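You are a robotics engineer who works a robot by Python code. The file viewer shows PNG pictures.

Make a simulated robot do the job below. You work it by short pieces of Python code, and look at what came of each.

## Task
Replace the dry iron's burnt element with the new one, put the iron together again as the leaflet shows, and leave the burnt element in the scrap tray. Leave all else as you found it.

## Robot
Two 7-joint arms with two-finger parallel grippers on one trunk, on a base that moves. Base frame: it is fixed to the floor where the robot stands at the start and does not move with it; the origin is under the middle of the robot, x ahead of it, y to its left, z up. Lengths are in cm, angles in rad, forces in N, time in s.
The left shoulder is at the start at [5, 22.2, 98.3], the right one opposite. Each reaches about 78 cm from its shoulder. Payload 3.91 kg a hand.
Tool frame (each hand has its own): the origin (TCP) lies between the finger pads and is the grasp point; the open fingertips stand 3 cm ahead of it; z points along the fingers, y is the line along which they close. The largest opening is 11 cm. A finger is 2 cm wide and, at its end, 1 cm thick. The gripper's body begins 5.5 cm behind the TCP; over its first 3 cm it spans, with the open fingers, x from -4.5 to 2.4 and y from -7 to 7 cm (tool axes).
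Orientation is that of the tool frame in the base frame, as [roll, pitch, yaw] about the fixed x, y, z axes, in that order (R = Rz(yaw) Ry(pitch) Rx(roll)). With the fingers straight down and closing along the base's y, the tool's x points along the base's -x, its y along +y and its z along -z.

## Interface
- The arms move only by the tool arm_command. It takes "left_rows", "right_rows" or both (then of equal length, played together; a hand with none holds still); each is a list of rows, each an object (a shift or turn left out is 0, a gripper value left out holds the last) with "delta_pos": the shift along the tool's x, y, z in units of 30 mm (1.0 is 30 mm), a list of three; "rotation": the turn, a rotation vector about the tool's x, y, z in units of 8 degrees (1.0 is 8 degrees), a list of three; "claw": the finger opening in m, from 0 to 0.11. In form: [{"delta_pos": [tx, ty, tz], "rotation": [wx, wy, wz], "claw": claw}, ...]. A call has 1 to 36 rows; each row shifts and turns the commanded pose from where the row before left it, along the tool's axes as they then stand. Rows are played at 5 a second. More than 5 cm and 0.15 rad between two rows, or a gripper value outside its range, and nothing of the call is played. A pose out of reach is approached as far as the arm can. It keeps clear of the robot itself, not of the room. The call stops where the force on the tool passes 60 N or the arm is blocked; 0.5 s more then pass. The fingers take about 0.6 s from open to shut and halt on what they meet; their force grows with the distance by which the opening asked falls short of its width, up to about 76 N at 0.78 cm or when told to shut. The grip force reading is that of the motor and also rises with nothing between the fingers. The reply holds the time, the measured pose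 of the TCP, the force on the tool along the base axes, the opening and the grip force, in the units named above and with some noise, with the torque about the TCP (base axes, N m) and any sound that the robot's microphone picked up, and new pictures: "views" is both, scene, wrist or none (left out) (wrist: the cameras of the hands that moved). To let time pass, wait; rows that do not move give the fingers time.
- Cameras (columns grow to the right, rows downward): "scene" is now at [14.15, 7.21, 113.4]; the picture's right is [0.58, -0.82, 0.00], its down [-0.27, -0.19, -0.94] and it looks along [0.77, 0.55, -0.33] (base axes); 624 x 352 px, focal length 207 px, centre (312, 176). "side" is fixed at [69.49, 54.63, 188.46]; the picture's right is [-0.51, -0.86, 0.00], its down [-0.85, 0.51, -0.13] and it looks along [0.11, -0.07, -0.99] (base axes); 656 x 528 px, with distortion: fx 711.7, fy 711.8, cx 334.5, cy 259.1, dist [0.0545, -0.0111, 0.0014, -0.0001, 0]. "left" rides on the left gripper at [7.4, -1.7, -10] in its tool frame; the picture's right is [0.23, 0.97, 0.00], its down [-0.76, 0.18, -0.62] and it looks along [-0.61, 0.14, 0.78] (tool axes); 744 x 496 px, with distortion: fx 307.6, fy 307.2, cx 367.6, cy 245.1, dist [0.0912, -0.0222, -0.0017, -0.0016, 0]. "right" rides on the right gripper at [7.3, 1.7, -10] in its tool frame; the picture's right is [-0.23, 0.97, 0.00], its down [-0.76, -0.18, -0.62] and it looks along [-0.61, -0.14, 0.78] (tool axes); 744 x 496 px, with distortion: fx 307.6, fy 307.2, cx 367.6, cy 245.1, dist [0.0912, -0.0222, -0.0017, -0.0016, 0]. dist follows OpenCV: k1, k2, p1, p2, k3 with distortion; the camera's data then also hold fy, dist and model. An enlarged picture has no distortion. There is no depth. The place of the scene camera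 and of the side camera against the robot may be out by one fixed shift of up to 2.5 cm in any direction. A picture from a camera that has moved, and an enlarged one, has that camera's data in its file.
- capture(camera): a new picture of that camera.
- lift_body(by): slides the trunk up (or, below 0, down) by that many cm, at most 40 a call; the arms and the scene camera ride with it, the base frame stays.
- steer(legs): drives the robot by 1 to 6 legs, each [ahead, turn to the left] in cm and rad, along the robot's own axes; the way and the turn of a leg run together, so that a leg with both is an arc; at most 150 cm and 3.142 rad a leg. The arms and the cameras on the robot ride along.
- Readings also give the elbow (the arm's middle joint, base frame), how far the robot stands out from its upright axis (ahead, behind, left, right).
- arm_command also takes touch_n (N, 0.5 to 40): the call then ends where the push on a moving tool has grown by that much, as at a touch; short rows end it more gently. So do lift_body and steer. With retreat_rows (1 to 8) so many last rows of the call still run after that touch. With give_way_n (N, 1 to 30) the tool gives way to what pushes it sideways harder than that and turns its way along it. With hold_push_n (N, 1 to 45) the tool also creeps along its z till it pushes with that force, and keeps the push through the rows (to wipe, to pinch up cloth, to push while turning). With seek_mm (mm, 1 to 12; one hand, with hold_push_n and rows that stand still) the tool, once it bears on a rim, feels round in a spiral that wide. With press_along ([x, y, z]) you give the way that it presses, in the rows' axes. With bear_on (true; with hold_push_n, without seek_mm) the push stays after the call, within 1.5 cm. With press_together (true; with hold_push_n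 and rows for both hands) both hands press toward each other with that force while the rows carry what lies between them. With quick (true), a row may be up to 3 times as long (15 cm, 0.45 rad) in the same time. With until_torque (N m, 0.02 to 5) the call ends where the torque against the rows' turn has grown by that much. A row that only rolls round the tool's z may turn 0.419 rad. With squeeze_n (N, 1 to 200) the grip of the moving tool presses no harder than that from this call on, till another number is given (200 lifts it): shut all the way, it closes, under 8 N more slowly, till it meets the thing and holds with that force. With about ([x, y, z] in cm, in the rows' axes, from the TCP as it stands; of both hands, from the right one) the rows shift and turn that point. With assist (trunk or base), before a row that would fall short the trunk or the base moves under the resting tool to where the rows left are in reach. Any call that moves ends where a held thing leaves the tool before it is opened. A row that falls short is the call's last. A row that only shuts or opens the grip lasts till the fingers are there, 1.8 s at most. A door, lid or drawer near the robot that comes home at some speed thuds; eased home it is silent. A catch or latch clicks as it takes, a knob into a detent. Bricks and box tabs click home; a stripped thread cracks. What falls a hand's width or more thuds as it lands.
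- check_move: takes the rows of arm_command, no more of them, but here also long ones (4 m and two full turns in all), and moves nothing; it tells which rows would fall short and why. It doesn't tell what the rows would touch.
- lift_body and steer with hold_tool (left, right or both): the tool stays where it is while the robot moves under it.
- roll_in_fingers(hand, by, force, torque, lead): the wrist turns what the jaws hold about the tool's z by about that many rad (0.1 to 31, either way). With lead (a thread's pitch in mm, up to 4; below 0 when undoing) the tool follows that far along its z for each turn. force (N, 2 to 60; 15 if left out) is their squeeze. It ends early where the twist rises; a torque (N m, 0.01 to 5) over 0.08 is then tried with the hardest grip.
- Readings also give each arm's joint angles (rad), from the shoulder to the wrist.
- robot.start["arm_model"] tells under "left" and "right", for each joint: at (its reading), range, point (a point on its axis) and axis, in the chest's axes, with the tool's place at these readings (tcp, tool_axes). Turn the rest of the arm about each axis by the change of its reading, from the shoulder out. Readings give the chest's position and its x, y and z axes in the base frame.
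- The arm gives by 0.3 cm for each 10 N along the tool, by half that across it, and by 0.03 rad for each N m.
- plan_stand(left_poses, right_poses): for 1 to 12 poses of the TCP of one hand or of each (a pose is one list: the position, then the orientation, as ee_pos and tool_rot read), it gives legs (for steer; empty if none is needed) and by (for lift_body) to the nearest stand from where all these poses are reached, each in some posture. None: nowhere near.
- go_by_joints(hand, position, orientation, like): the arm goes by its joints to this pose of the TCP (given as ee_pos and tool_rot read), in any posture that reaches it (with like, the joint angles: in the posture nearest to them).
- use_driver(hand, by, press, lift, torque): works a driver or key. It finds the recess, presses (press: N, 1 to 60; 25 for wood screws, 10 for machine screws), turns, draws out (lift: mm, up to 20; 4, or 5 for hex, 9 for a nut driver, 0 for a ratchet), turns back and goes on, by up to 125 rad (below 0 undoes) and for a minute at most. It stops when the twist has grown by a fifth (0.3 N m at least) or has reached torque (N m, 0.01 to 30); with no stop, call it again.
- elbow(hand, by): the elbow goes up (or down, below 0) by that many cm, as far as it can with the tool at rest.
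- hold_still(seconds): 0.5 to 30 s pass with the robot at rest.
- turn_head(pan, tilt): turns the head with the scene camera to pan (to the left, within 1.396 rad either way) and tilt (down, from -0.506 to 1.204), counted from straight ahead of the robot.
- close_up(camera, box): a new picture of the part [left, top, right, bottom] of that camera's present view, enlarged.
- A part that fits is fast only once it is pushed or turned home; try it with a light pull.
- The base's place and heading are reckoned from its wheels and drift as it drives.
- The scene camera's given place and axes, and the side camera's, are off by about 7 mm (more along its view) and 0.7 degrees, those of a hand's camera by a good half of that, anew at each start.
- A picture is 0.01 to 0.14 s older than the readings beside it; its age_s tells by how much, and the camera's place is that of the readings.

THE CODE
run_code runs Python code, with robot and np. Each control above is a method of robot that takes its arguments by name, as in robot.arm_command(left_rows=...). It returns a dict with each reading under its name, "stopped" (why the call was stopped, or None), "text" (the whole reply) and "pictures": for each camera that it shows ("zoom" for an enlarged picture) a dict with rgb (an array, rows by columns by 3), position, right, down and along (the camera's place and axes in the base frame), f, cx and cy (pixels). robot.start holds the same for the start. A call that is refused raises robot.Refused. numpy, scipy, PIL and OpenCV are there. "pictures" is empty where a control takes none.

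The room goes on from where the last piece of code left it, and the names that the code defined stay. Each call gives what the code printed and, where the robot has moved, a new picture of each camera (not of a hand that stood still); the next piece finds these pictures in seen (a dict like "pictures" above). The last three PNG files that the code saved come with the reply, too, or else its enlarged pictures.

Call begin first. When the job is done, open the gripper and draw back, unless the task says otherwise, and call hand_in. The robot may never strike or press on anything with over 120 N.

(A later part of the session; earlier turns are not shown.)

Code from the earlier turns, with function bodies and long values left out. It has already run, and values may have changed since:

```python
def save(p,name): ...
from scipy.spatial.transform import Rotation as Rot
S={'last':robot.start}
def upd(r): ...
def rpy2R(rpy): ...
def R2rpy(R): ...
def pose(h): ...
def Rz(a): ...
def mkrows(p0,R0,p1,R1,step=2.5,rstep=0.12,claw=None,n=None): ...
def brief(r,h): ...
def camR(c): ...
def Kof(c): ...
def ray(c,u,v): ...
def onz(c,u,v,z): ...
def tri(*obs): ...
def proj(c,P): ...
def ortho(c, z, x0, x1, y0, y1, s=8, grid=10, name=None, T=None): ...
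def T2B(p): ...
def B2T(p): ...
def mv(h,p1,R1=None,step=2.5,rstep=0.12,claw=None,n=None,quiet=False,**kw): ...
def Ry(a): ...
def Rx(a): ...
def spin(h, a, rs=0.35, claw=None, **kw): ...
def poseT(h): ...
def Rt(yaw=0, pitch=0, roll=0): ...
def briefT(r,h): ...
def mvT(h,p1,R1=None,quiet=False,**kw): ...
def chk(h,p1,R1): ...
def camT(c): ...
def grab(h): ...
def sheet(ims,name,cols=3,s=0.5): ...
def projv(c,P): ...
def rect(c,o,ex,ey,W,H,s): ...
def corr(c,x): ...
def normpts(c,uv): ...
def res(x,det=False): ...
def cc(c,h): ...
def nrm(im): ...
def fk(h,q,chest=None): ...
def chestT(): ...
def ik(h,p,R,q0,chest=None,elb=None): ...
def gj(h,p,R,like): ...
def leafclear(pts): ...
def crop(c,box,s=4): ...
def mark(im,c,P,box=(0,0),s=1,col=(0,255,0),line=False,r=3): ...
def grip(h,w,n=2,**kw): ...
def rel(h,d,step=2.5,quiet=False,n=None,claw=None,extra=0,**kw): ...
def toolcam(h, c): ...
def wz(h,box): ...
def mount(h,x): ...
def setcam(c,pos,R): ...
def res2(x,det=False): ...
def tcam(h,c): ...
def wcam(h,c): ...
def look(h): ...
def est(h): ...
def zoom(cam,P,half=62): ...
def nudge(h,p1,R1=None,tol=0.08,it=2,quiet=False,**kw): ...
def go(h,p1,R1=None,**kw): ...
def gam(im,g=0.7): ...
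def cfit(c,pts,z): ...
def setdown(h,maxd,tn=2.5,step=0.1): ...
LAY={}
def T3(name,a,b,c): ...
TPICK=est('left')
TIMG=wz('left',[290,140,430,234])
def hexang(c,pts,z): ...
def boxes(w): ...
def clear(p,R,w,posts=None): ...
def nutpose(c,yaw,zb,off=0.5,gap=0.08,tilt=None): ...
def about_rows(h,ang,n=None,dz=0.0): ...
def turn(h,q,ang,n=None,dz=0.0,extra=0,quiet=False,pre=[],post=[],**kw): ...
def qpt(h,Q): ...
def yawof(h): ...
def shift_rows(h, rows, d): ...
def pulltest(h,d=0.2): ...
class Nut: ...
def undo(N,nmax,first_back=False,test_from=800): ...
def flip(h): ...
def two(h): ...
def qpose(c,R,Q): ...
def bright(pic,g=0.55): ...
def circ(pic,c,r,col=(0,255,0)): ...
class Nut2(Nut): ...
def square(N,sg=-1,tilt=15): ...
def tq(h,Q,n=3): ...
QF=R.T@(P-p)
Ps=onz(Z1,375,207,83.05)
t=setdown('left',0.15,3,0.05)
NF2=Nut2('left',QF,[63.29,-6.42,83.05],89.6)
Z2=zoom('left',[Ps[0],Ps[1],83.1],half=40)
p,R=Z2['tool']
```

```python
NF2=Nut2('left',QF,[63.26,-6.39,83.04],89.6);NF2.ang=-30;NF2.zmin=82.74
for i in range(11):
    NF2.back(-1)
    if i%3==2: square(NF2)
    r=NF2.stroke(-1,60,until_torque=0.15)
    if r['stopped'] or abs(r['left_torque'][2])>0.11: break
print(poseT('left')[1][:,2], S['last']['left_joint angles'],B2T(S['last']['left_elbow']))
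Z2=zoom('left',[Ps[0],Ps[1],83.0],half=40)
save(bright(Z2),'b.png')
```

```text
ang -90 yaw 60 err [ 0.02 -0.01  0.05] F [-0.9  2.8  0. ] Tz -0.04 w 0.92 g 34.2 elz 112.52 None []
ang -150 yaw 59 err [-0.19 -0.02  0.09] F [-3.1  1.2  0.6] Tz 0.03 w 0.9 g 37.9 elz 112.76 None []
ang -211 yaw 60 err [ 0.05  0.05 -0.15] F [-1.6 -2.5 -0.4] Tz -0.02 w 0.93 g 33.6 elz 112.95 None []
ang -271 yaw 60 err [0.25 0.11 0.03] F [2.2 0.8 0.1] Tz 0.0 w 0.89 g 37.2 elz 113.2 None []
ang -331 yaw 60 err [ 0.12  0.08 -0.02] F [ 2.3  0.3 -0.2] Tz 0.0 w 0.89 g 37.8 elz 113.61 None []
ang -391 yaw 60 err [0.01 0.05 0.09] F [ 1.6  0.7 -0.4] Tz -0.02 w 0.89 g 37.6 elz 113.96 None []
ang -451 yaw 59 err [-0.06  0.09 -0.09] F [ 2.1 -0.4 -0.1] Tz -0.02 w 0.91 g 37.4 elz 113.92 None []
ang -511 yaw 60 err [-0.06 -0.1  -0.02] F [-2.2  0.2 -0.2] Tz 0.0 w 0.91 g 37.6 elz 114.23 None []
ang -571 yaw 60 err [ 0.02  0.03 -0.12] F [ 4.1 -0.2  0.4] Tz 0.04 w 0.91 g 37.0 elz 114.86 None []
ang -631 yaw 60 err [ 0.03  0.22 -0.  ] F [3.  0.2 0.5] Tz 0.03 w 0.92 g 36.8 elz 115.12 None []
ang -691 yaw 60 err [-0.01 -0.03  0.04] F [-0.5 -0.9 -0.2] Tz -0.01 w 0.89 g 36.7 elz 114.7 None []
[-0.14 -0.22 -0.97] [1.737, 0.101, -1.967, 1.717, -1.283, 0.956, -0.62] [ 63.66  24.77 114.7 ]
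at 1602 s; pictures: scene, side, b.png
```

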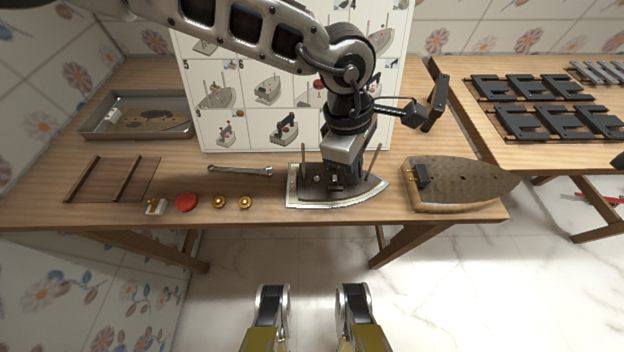

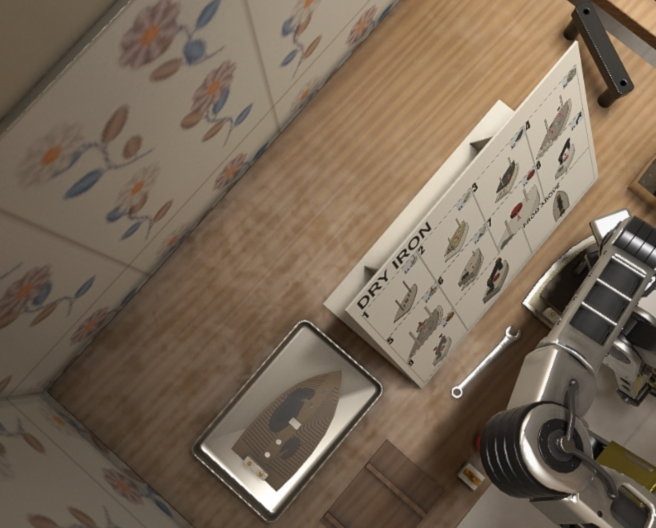

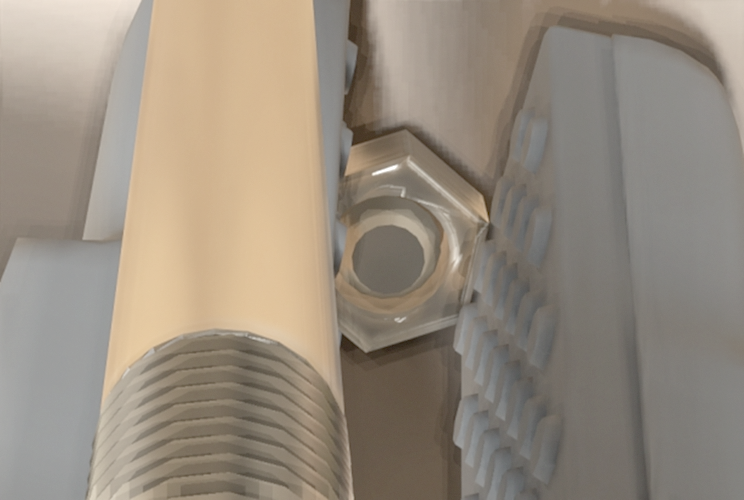

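```python
for i in range(12):
    NF2.back(-1)
    if i%3==0: square(NF2)
    r=NF2.stroke(-1,60,until_torque=0.15)
    if r['stopped'] or abs(r['left_torque'][2])>0.11: break
print(poseT('left')[1][:,2], S['last']['left_joint angles'],B2T(S['last']['left_elbow']))
print(tq('left',QF,4))
Z2=zoom('left',[Ps[0],Ps[1],83.0],half=40)
save(bright(Z2),'b.png')
```

```text
ang -751 yaw 59 err [0.11 0.04 0.07] F [-1.  -2.1 -3.8] Tz -0.04 w 0.93 g 37.5 elz 115.22 None []
ang -811 yaw 60 err [0.05 0.21 0.08] F [ 4.2  0.2 -0.3] Tz 0.01 w 0.89 g 38.3 elz 115.06 None []
ang -871 yaw 60 err [ 0.    0.09 -0.02] F [-0.2 -2.1 -0.3] Tz 0.01 w 0.88 g 38.0 elz 115.52 None []
ang -931 yaw 60 err [ 0.05  0.13 -0.02] F [ 2.   0.7 -0.7] Tz -0.01 w 0.93 g 34.6 elz 115.5 None []
ang -991 yaw 59 err [0.02 0.06 0.07] F [-0.1 -0.2 -0.9] Tz 0.02 w 0.91 g 37.2 elz 115.14 None []
ang -1051 yaw 59 err [-0.06  0.06 -0.08] F [2.1 1.1 0.6] Tz -0.02 w 0.93 g 38.7 elz 115.55 None []
ang -1111 yaw 59 err [ 0.05 -0.08 -0.06] F [-0.5 -1.9  0. ] Tz -0.01 w 0.88 g 38.3 elz 115.75 None []
ang -1171 yaw 60 err [0.02 0.17 0.14] F [2.3 1.1 0.1] Tz 0.0 w 0.91 g 38.1 elz 115.86 None []
ang -1231 yaw 60 err [-0.16  0.   -0.01] F [-1.2  0.5 -0.5] Tz -0.03 w 0.89 g 36.9 elz 115.73 None []
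ang -1292 yaw 59 err [-0.03  0.03 -0.05] F [-1.5 -2.7 -0.5] Tz 0.03 w 0.93 g 36.9 elz 116.15 None []
ang -1352 yaw 60 err [-0.01  0.07 -0.02] F [-2.  -2.9 -0.5] Tz 0.02 w 0.9 g 37.3 elz 115.9 None []
ang -1412 yaw 59 err [-0.03  0.01 -0.1 ] F [-2.6 -2.4  0.4] Tz 0.03 w 0.89 g 39.0 elz 116.49 None []
[-0.13 -0.24 -0.96] [1.796, 0.082, -2.039, 1.73, -1.22, 0.866, -0.653] [ 63.68  24.57 116.49]
(np.float64(0.013399075688456078), array([-2.5 , -2.51,  0.22]))
at 1672 s; pictures: scene, side, b.png
```

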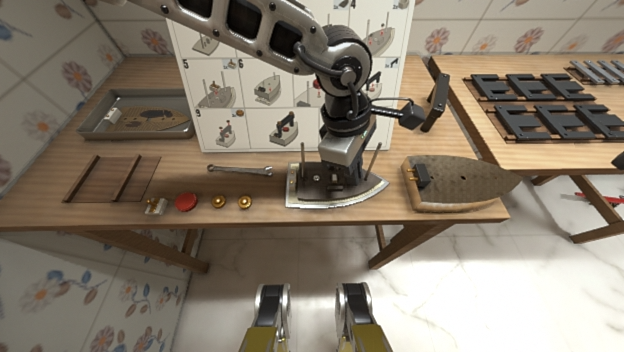

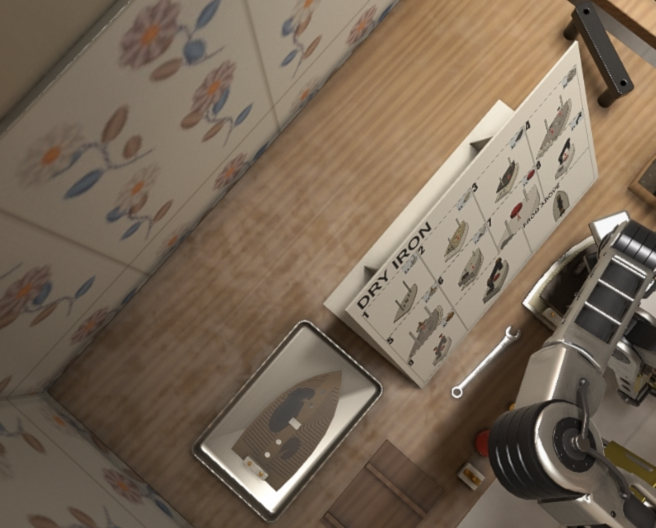

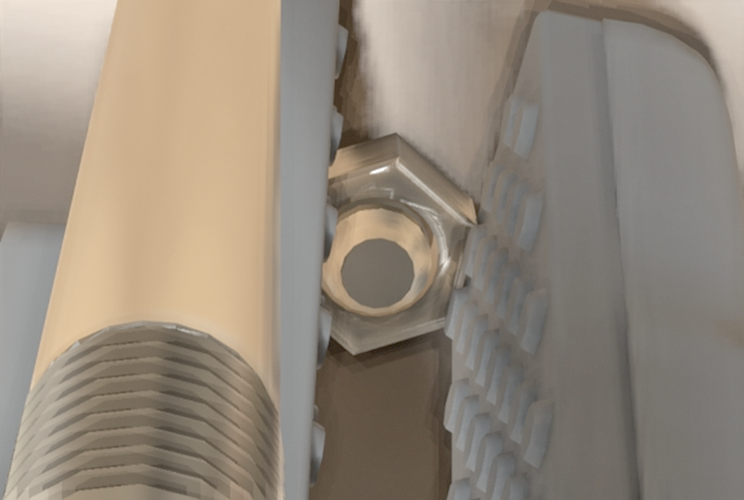

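```python
done=False
for k in range(3):
    NF2.back(-1);square(NF2)
    r=upd(robot.arm_command(left_rows=[{'claw':0.0}]*2))
    y=0
    while y<60 and not done:
        t0=t if y>0 else (0 if k==0 else t)
        st=10 if (isinstance(t0,bool) or t0<0.06) else 5
        st=min(st,60-y)
        r=turn('left',QF,-st,extra=1,quiet=True);y+=st;NF2.ang-=st
        t,f=tq('left',QF,4);print('ang %.0f yaw %.1f'%(NF2.ang,yawof('left')),'T %.3f'%t,f,r['left_width'],[l for l in r['text'].split('\n') if 'heard' in l])
        if t>0.135:
            t,f=tq('left',QF,6);print('  recheck',t)
            if t>0.135: done=True
    if done: break
Z2=zoom('left',[Ps[0],Ps[1],83.0],half=40)
save(bright(Z2),'b.png')
```

```text
ang -1422 yaw 109.5 T 0.008 [-0.81 -0.68  0.2 ] 0.88 []
ang -1432 yaw 99.4 T -0.006 [-2.91 -0.98 -0.15] 0.88 []
ang -1442 yaw 89.6 T 0.023 [-0.93 -0.43 -0.38] 0.88 []
ang -1452 yaw 79.9 T 0.025 [-1.55  0.33 -0.1 ] 0.88 []
ang -1462 yaw 69.7 T 0.027 [-0.58  0.7   1.12] 0.88 []
ang -1472 yaw 59.5 T 0.032 [-1.41  0.97  0.5 ] 0.88 []
ang -1482 yaw 109.7 T 0.048 [0.92 2.2  0.4 ] 0.91 []
ang -1492 yaw 99.6 T 0.101 [1.68 3.37 0.5 ] 0.91 []
ang -1497 yaw 94.9 T 0.078 [2.11 3.01 0.23] 0.91 []
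ang -1502 yaw 89.7 T 0.088 [1.53 3.18 0.5 ] 0.91 []
ang -1507 yaw 85.0 T 0.081 [2.25 0.12 0.6 ] 0.91 []
ang -1512 yaw 79.6 T 0.111 [-0.73  2.96  0.07] 0.91 []
ang -1517 yaw 74.8 T 0.139 [-0.48  3.85  1.32] 0.91 []
  recheck 0.0902851833317822
ang -1522 yaw 69.9 T 0.115 [-0.56  3.45  1.2 ] 0.91 []
ang -1527 yaw 64.7 T 0.137 [-0.62  0.42  0.33] 0.91 []
  recheck 0.09661140997081706
ang -1532 yaw 59.8 T 0.144 [-0.2   0.51  1.23] 0.91 []
  recheck 0.1360854712590082
at 1734 s; pictures: scene, side, b.png
```

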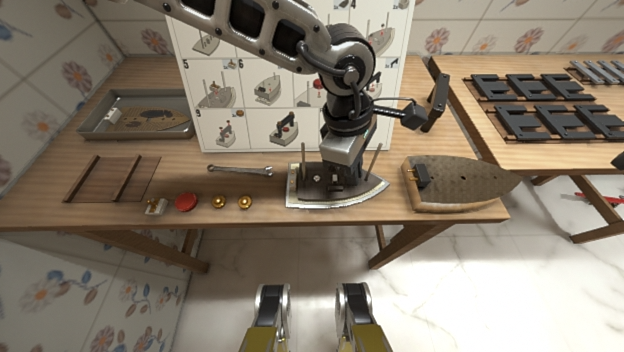

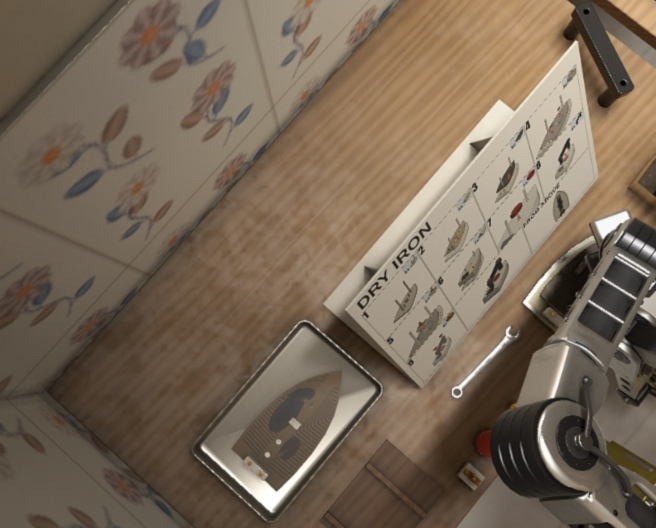

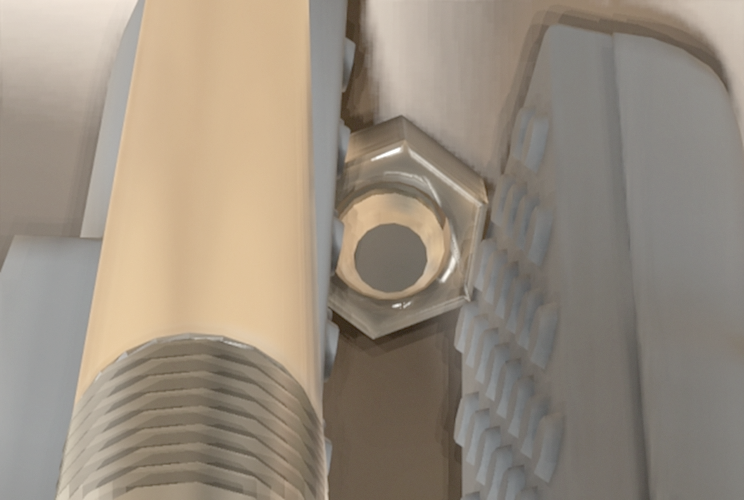

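```python
grip('left',0.017,2)
turn('left',QF,29,extra=1)
rel('left',[0,0,3],step=1,touch_n=5)
Z2=zoom('left',[63.25,-6.4,82.7],half=45);save(bright(Z2),'b.png')
rel('left',[0,0,11],step=2)
print('TPICK',TPICK,'LAY',LAY['thermo'])
mvT('left',[63.35,-2.85,99.5],Rt(89),step=2)
ZI=zoom('left',[63.35,-2.85,83],half=110);save(bright(ZI,0.7),'a.png')
save(TIMG if isinstance(TIMG,dict) else {'rgb':TIMG},'c.png')
```

```text
l p [63.32 -6.15 85.59] yaw 59.7 z [-0.126, -0.223, -0.967] F [ 0.2 -1.3 -0.1] T [ 0.    0.01 -0.01] w 1.72 g 0.0 el [ 63.  24. 116.] stop None t 1734.7
l p [63.14 -6.23 85.46] yaw 88.8 z [-0.002, -0.258, -0.966] F [-0.4  0.3 -0.5] T [-0.01 -0.02  0.02] w 1.72 g 0.1 el [ 62.  22. 120.] stop None t 1735.9
l p [63.08 -6.15 88.66] yaw 88.6 z [-0.005, -0.257, -0.966] F [-0.1 -0.1 -0.2] T [-0.03  0.04  0.  ] w 1.72 g 0.1 el [ 62.  23. 122.] stop None t 1737.5
l p [63.19 -6.21 99.78] yaw 88.6 z [-0.005, -0.257, -0.966] F [ 0.6 -0.3 -1. ] T [-0.01 -0.03  0.  ] w 1.72 g 0.1 el [ 60.  26. 126.] stop None t 1739.1
TPICK (array([63.43, -2.97, 86.76]), array([[ 0.02,  1.  , -0.  ],
       [ 1.  , -0.02,  0.  ],
       [-0.  , -0.  , -1.  ]])) LAY (array([58.69, 30.57, 84.58]), array([[ 0.02,  1.  , -0.  ],
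       [ 1.  , -0.02,  0.  ],
       [ 0.  , -0.  , -1.  ]]))
l p [63.39 -2.87 99.27] yaw 89.2 z [0.004, 0.003, -1.0] F [0.3 0.3 0. ] T [-0.01  0.01  0.01] w 1.72 g 0.1 el [ 59.  24. 127.] stop None t 1740.1
at 1740 s; pictures: scene, left, side, b.png, a.png, c.png
```

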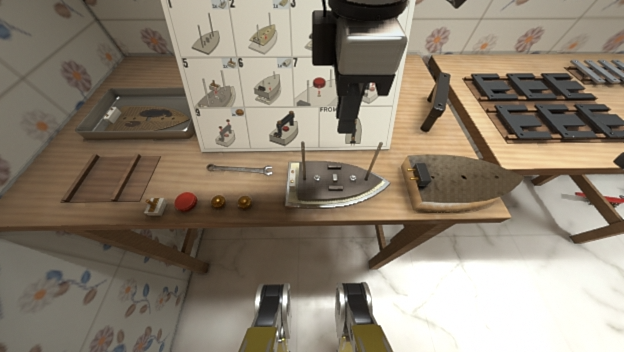

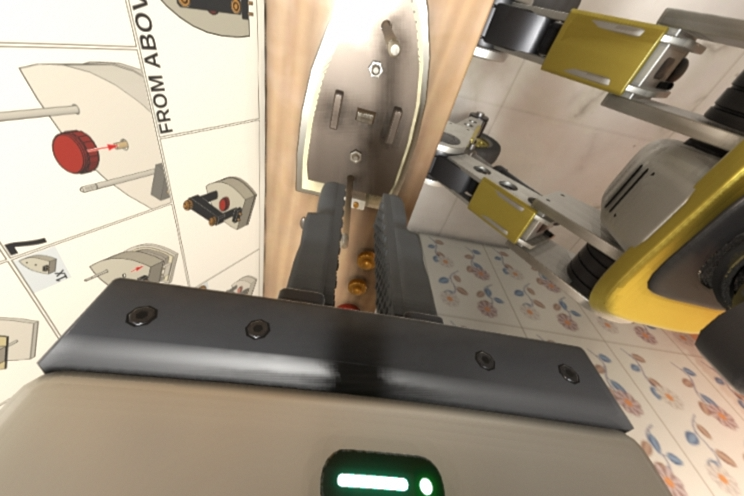

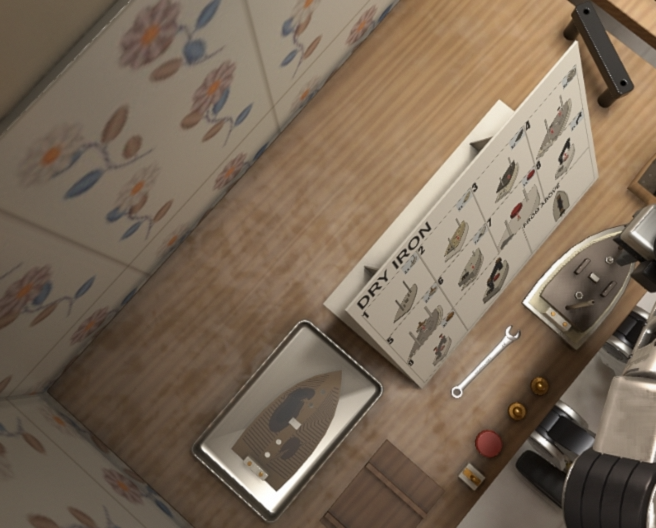

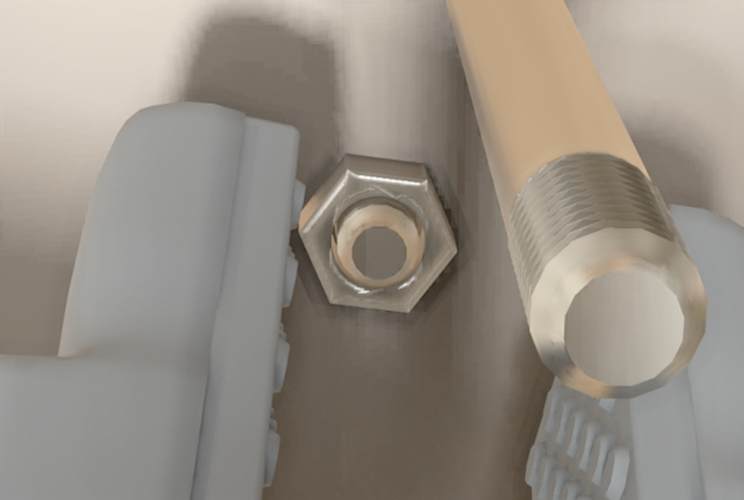

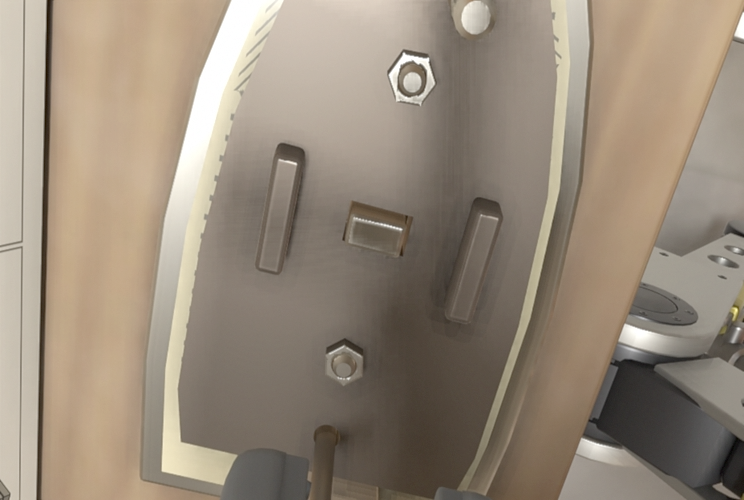

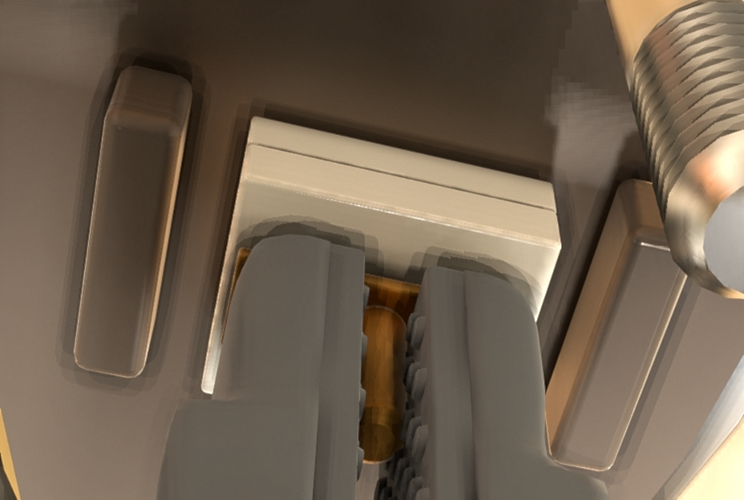

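```python
B1=zoom('left',[63.35,-2.85,82.8],half=40);save(bright(B1,0.7),'a.png')
grip('left',0.04,1)
go('left',[63.35,-2.85,89.5],Rt(89),step=1.5,touch_n=5)
B2=zoom('left',[63.35,-2.85,82.8],half=50);save(bright(B2,0.7),'b.png')
```

```text
l p [63.38 -2.87 99.27] yaw 89.2 z [0.004, 0.004, -1.0] F [ 0.5 -0.3 -0.4] T [-0.02  0.04  0.01] w 4.01 g 0.1 el [ 59.  24. 127.] stop None t 1740.7
l p [63.43 -3.   89.59] yaw 89.3 z [-0.007, 0.003, -1.0] F [ 0.4 -0.  -0.8] T [0.03 0.01 0.01] w 4.01 g 0.0 el [ 61.  21. 124.] stop None t 1746.0
   est [63.38 -2.99 89.51]
at 1746 s; pictures: scene, left, side, a.png, b.png
```

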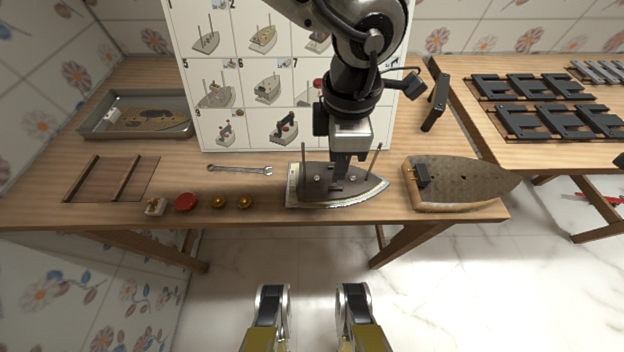

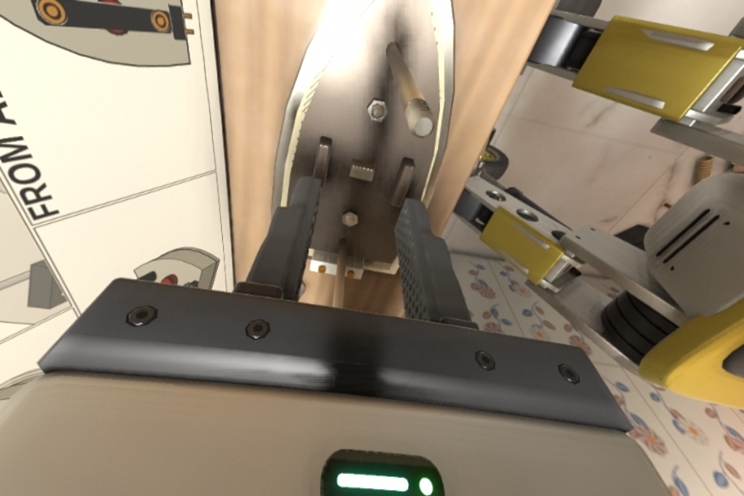

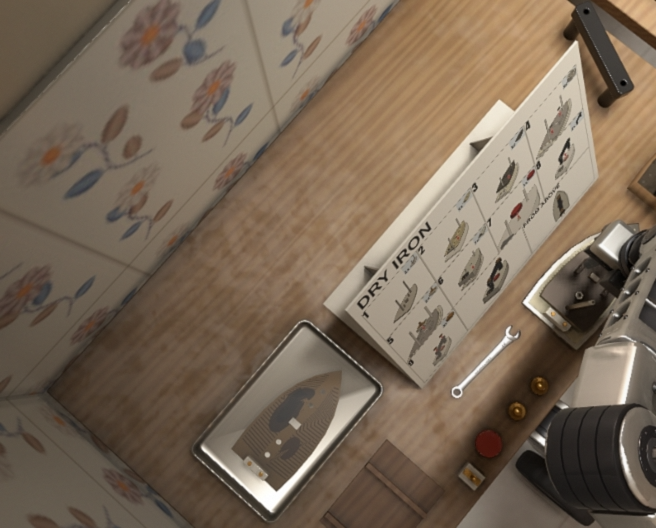

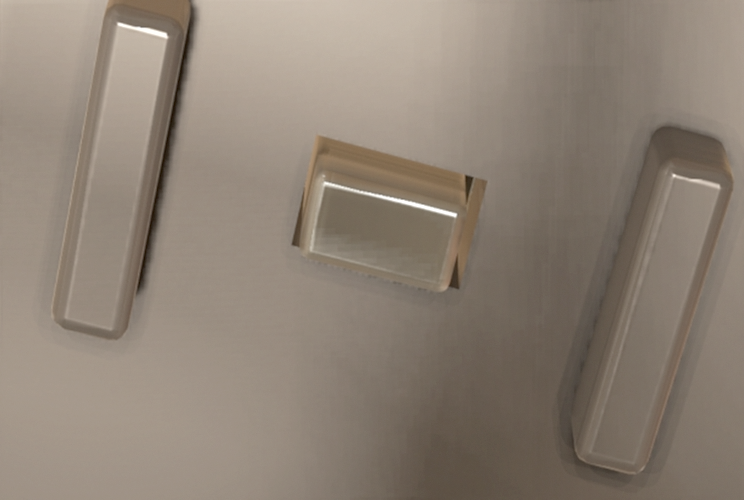

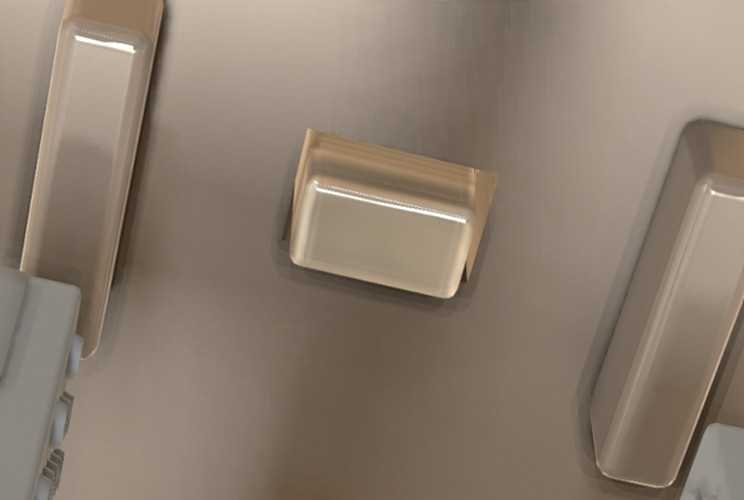

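```python
c1=[(325,183),(461,213),(441,283),(309,254)];c2=[(315,185),(470,220),(451,292),(297,259)]
PB=np.array([tri((B1,*a),(B2,*b))[0] if isinstance(tri((B1,*a),(B2,*b)),tuple) else tri((B1,*a),(B2,*b)) for a,b in zip(c1,c2)]);print(PB,PB.mean(0))
for z in (82.7,82.9):
    for c,pp in ((B1,c1),(B2,c2)):
        X=np.array([onz(c,u,v,z) for u,v in pp]);d=(X[0]-X[1])+(X[3]-X[2]);print(z,X.mean(0),np.degrees(np.arctan2(d[1],d[0])))
rel('left',[0,0,10],step=2)
mvT('left',[58.69,30.57,99],Rt(89),step=2.5,claw=0.02)
go('left',[58.69,30.57,89.5],Rt(89),step=2)
Z1=zoom('left',[58.69,30.57,82],half=70);save(bright(Z1,0.8),'a.png')
```

```text
[[63.89 -3.32 82.88]
 [62.67 -3.4  83.11]
 [62.7  -2.8  83.19]
 [63.91 -2.72 82.99]] [63.29 -3.06 83.04]
82.7 [63.26 -2.96 82.7 ] 0.7013834120788179
82.7 [63.26 -2.89 82.7 ] -0.9106295782202302
82.9 [63.28 -3.02 82.9 ] 0.7013834120788304
82.9 [63.28 -2.99 82.9 ] -0.9106295782202588
l p [63.16 -2.91 99.41] yaw 89.3 z [-0.007, 0.001, -1.0] F [ 0.1 -0.3  0.8] T [-0.04 -0.05  0.  ] w 4.01 g 0.1 el [ 59.  24. 127.] stop None t 1747.5
l p [58.95 30.95 99.03] yaw 88.7 z [-0.001, -0.002, -1.0] F [0.7 0.3 0.3] T [-0.01 -0.01  0.  ] w 2.03 g 0.1 el [ 40.  52. 115.] stop None t 1750.8
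l p [58.71 30.68 89.46] yaw 89.2 z [-0.001, -0.003, -1.0] F [-0.1 -0.4 -0.3] T [-0.03 -0.01  0.04] w 2.03 g 0.0 el [ 41.  53. 113.] stop None t 1753.1
   est [58.68 30.63 89.43]
at 1753 s; pictures: scene, left, side, a.png
```

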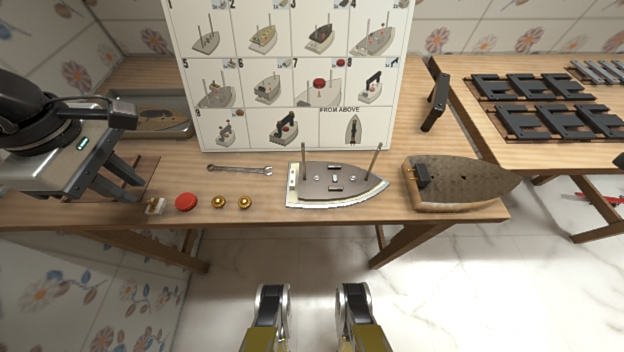

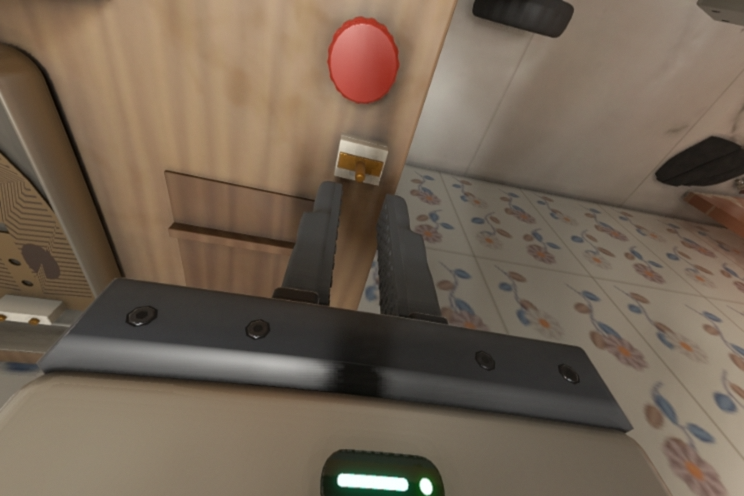

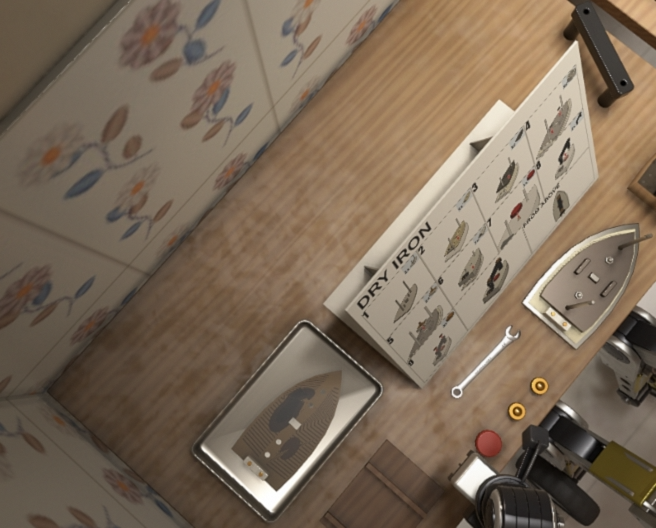

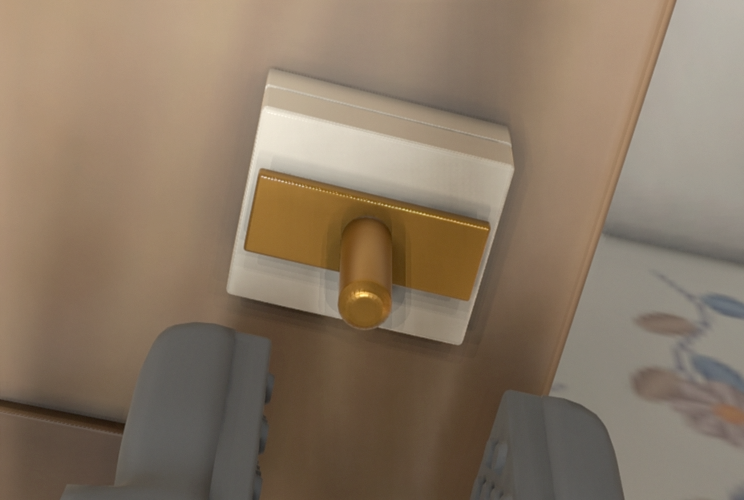

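```python
ct=[(264,107),(514,166),(461,345),(226,292)]
for z in (80.9,81.1,81.3):
    X=np.array([onz(Z1,u,v,z) for u,v in ct]);d=(X[0]-X[1])+(X[3]-X[2]);e=(X[3]-X[0])+(X[2]-X[1])
    print(z,X.mean(0),np.degrees(np.arctan2(d[1],d[0])),np.degrees(np.arctan2(e[1],e[0])),np.linalg.norm(d)/2,np.linalg.norm(e)/2)
for z in (83,83.3,83.6): print(z,onz(Z1,364,305,z))
go('left',[58.69,30.57,86.2],Rt(89),step=1,touch_n=4)
Z2=zoom('left',[58.69,30.57,82],half=70);save(bright(Z2,0.8),'a.png')
```

```text
80.9 [58.7  30.88 80.9 ] -1.101251136826953 88.68393035609306 3.005251394696375 2.3964716741628873
81.1 [58.71 30.79 81.1 ] -1.1012511368270839 88.6839303560931 2.9732442716421477 2.370948297347799
81.3 [58.73 30.7  81.3 ] -1.101251136827011 88.68393035609303 2.9412371485879163 2.345424920532711
83 [58.72 30.81 83.  ]
83.3 [58.74 30.66 83.3 ]
83.6 [58.77 30.52 83.6 ]
l p [58.63 30.58 86.29] yaw 89.0 z [-0.002, 0.003, -1.0] F [-0.7  0.9  0.1] T [ 0.03 -0.01  0.  ] w 2.03 g 0.1 el [ 41.  53. 112.] stop None t 1755.9
   est [58.6  30.51 86.25]
at 1756 s; pictures: scene, left, side, a.png
```

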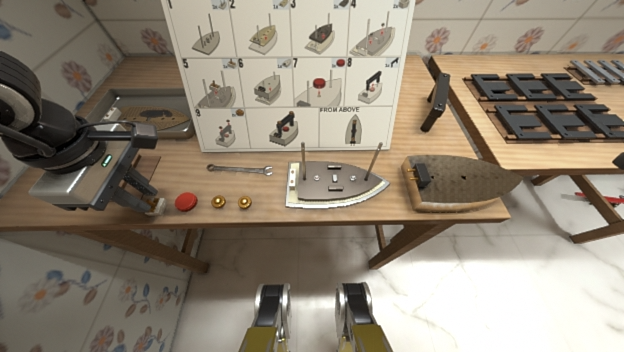

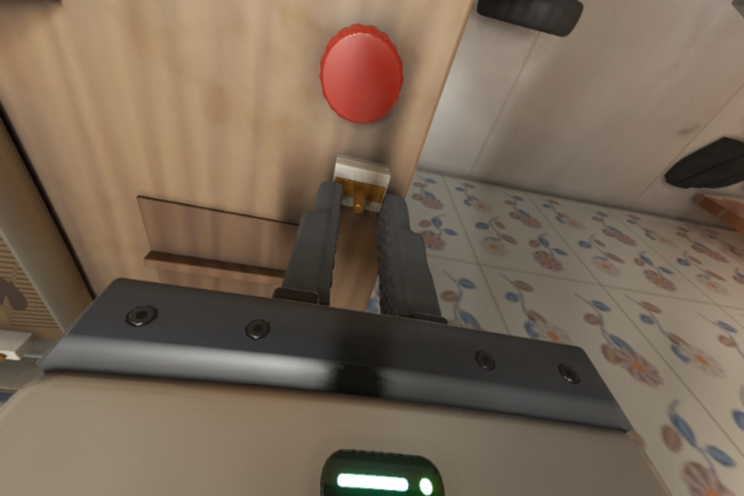

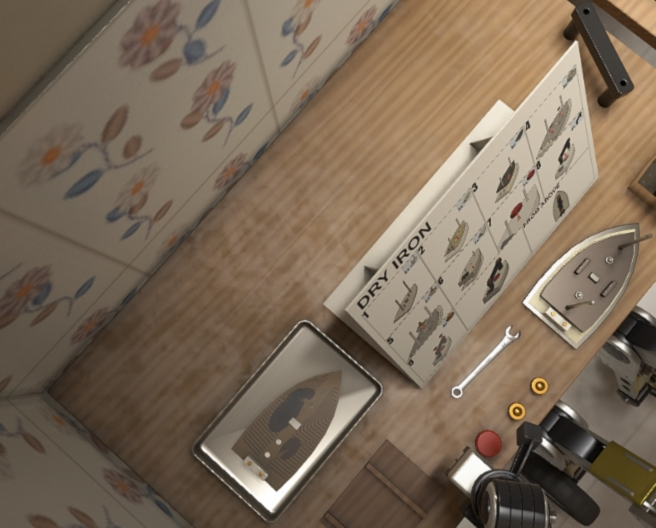

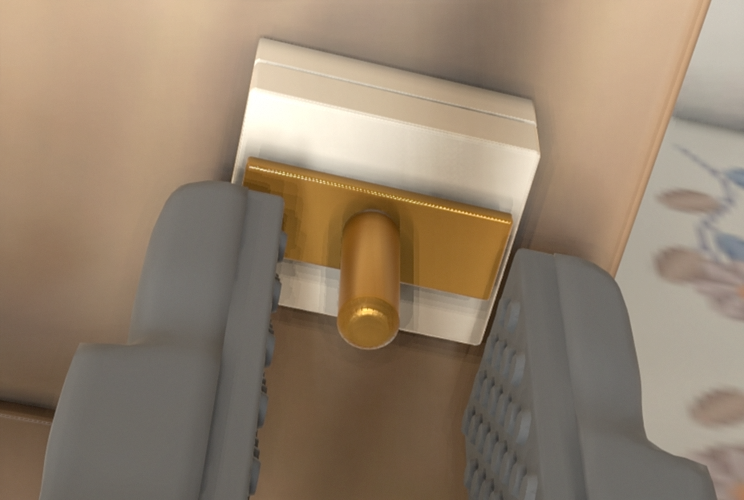

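```python
for c,pp in ((Z1,[(271,68),(508,128)]),(Z2,[(262,38),(533,99)])):
    X=np.array([onz(c,u,v,80.0) for u,v in pp]);d=X[0]-X[1];print(X.mean(0)+[0.02,1.2,0],np.linalg.norm(d),np.degrees(np.arctan2(d[1],d[0])))
print(tri((Z1,364,305),(Z2,367,324)))
print([onz(Z2,u,v,81.2) for u,v in [(250,87),(540,151),(481,346)]])
TC=np.array([58.70,30.70,80.0])
go('left',[TC[0],TC[1],84.62],Rt(89),step=0.5,touch_n=3)
grip('left',0.0,2,squeeze_n=50)
T1=zoom('left',[TC[0],TC[1],81],half=70);save(bright(T1,0.8),'a.png')
```

```text
[58.71 30.76 80.  ] 2.9380703324474005 -1.5983168223025617
[58.65 30.73 80.  ] 2.9311197877662303 -0.9018111908282311
(array([58.7 , 30.72, 83.18]), [0.03, 0.03])
[array([60.13, 29.51, 81.2 ]), array([57.17, 29.56, 81.2 ]), array([57.18, 31.96, 81.2 ])]
l p [58.73 30.71 84.55] yaw 89.0 z [0.002, -0.001, -1.0] F [ 0.4 -0.7 -0.4] T [ 0.04  0.02 -0.01] w 2.03 g 0.0 el [ 41.  52. 111.] stop None t 1758.0
   est [58.67 30.71 84.58]
l p [58.73 30.72 84.58] yaw 89.0 z [0.002, -0.001, -1.0] F [-1.2 -0.5 -0.3] T [0.01 0.02 0.02] w 0.44 g 48.8 el [ 42.  53. 111.] stop None t 1759.7
at 1760 s; pictures: scene, left, side, a.png
```

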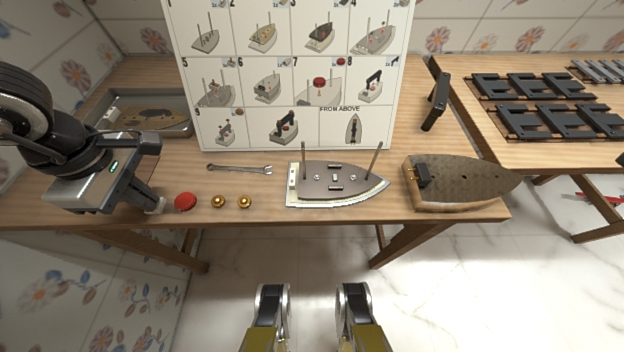

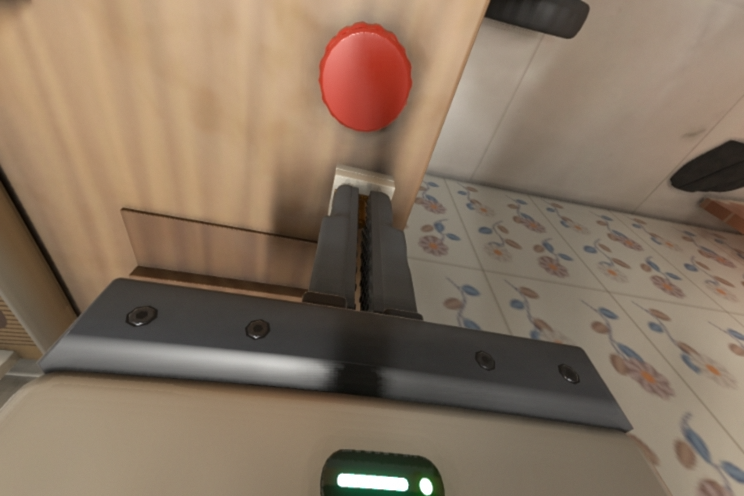

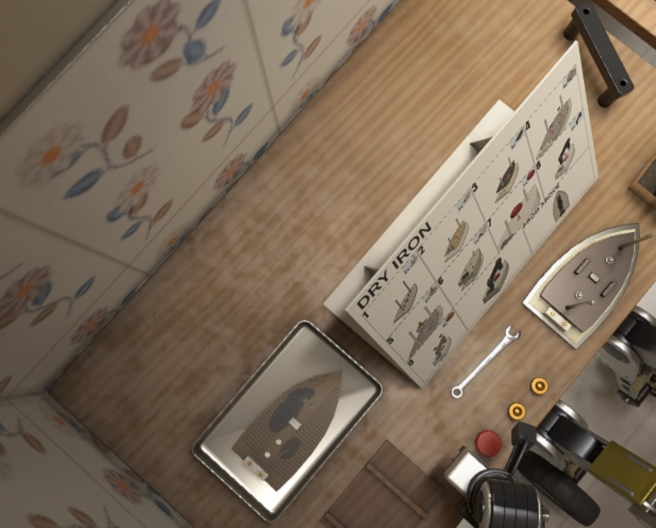

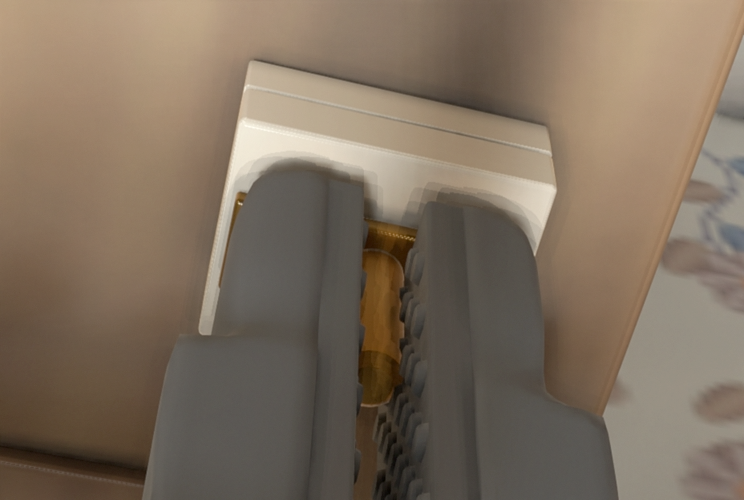

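```python
X=np.array([onz(T1,u,v,80.0) for u,v in [(250,60),(547,126)]]);d=X[0]-X[1];a=np.arctan2(d[1],d[0]);print(np.degrees(a),np.linalg.norm(d))
Cb=X.mean(0)+1.2*np.array([-np.sin(a),np.cos(a),0]);p,R=T1['tool'];QT=R.T@(Cb-p);print(Cb,QT,yawof('left'))
RTH=Rot.from_euler('z',np.radians(-0.9)-a).as_matrix()@R
rel('left',[0,0,2],step=0.7)
rel('left',[0,0,12.5],step=2)
pt=qpose([63.29,-2.97,83.5],RTH,QT);print(pt)
mvT('left',[pt[0],pt[1],99.2],RTH,step=2.5)
go('left',[pt[0],pt[1],93],RTH,step=1.5,touch_n=5)
go('left',pt+[0,0,1.5],RTH,step=1,touch_n=4)
Z1=zoom('left',[63.29,-2.97,83.5],half=70);save(bright(Z1,0.8),'a.png')
```

```text
-0.9957890170123784 2.9596101632196206
[58.69 30.73 80.  ] [-0.02 -0.01  4.6 ] 88.96345078415631
l p [58.77 30.87 86.75] yaw 89.0 z [0.004, -0.001, -1.0] F [-0.1  0.6 -0.4] T [ 0.03  0.01 -0.01] w 0.44 g 48.9 el [ 41.  53. 112.] stop None t 1760.7
l p [58.62 30.56 99.14] yaw 89.0 z [0.002, -0.001, -1.0] F [ 0.8  0.1 -0.4] T [-0.02 -0.    0.01] w 0.44 g 48.5 el [ 40.  52. 114.] stop None t 1762.4
[63.27 -2.98 88.1 ]
l p [63.48 -2.87 99.04] yaw 89.0 z [-0.0, 0.004, -1.0] F [ 0.2  0.3 -0.3] T [-0.04 -0.02  0.02] w 0.44 g 49.1 el [ 61.  26. 123.] stop None t 1765.7
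l p [63.31 -3.05 92.97] yaw 88.8 z [-0.0, 0.003, -1.0] F [-0.  -0.1 -0.5] T [0.01 0.04 0.02] w 0.44 g 48.9 el [ 62.  25. 120.] stop None t 1769.6
   est [63.28 -3.14 92.91]
l p [63.33 -3.07 89.61] yaw 89.3 z [0.003, -0.0, -1.0] F [ 0.3 -0.6 -1.3] T [-0.    0.02 -0.01] w 0.44 g 48.7 el [ 63.  24. 118.] stop None t 1772.4
   est [63.25 -3.07 89.55]
at 1772 s; pictures: scene, left, side, a.png
```

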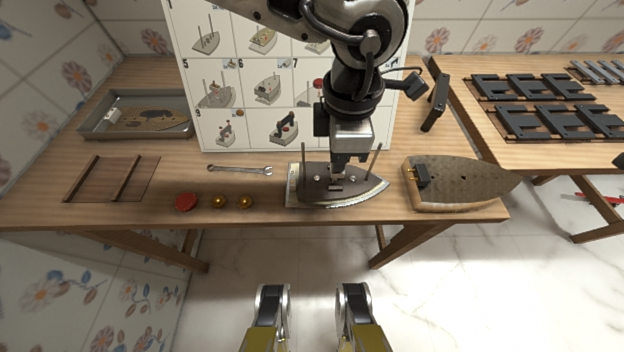

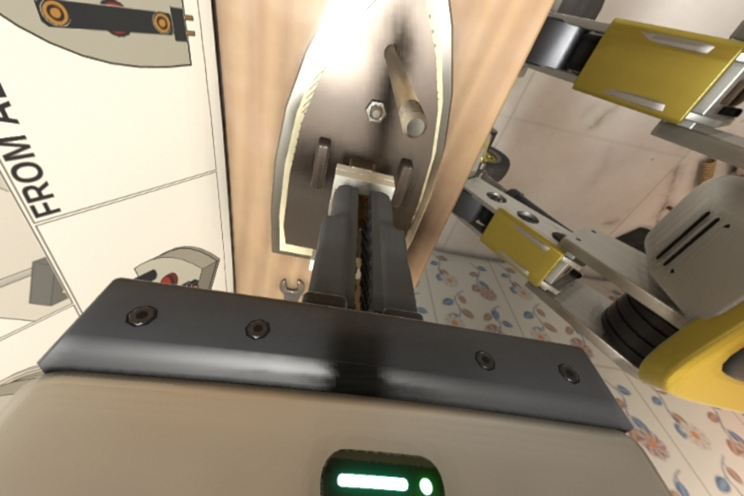

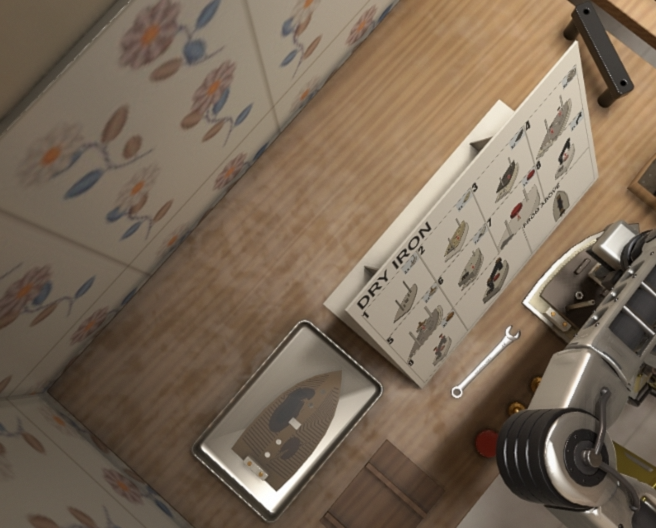

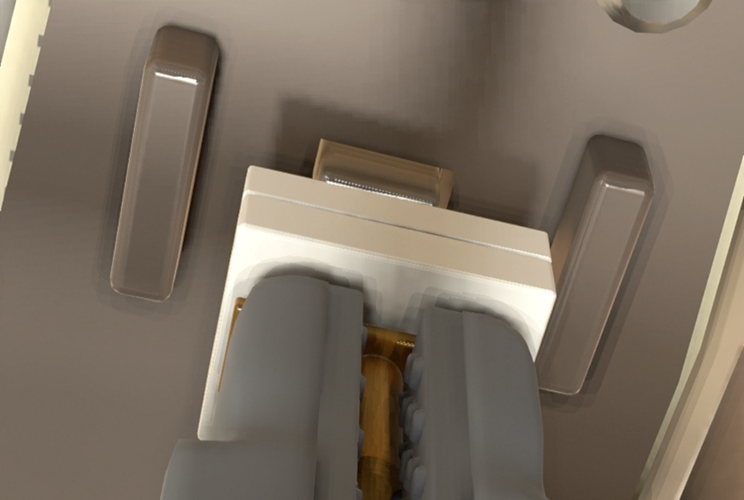

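```python
X=np.array([onz(Z1,u,v,82.9) for u,v in [(327,180),(436,203)]]);print(X, X.mean(0), np.mean([onz(B2,*c2[0],82.9),onz(B2,*c2[1],82.9)],0))
X=np.array([onz(Z1,u,v,Z1['tool'][0][2]-4.6) for u,v in [(248,166),(547,232)]]);print(X.mean(0)+[0.02,1.2,0], Z1['tool'][0]+Z1['tool'][1]@QT)
go('left',qpose([63.29,-2.98,83.3],RTH,QT),RTH,step=0.4,touch_n=3)
t=setdown('left',1.3,3,0.08)
print(est('left')[0])
Z1=zoom('left',[63.29,-2.97,83.0],half=70);save(bright(Z1,0.8),'a.png')
```

```text
[[63.88 -3.35 82.9 ]
 [62.65 -3.35 82.9 ]] [63.27 -3.35 82.9 ] [63.28 -3.31 82.9 ]
[63.28 -3.05 84.95] [63.28 -3.06 84.95]
l p [63.3  -2.84 87.86] yaw 88.8 z [0.003, -0.0, -1.0] F [ 0.6 -0.   0.2] T [-0.02 -0.03 -0.03] w 0.44 g 48.4 el [ 63.  24. 118.] stop None t 1774.9
   est [63.25 -2.93 87.86]
l p [63.21 -2.79 86.74] yaw 88.8 z [0.003, 0.001, -1.0] F [ 2.5 -0.2 -0.5] T [0.   0.06 0.01] w 0.44 g 48.1 el [ 63.  24. 117.] stop None t 1779.3
   touched stopped in row 17 (left hand): the force on the tool changed
[63.21 -2.84 86.78]
at 1779 s; pictures: scene, left, side, a.png
```

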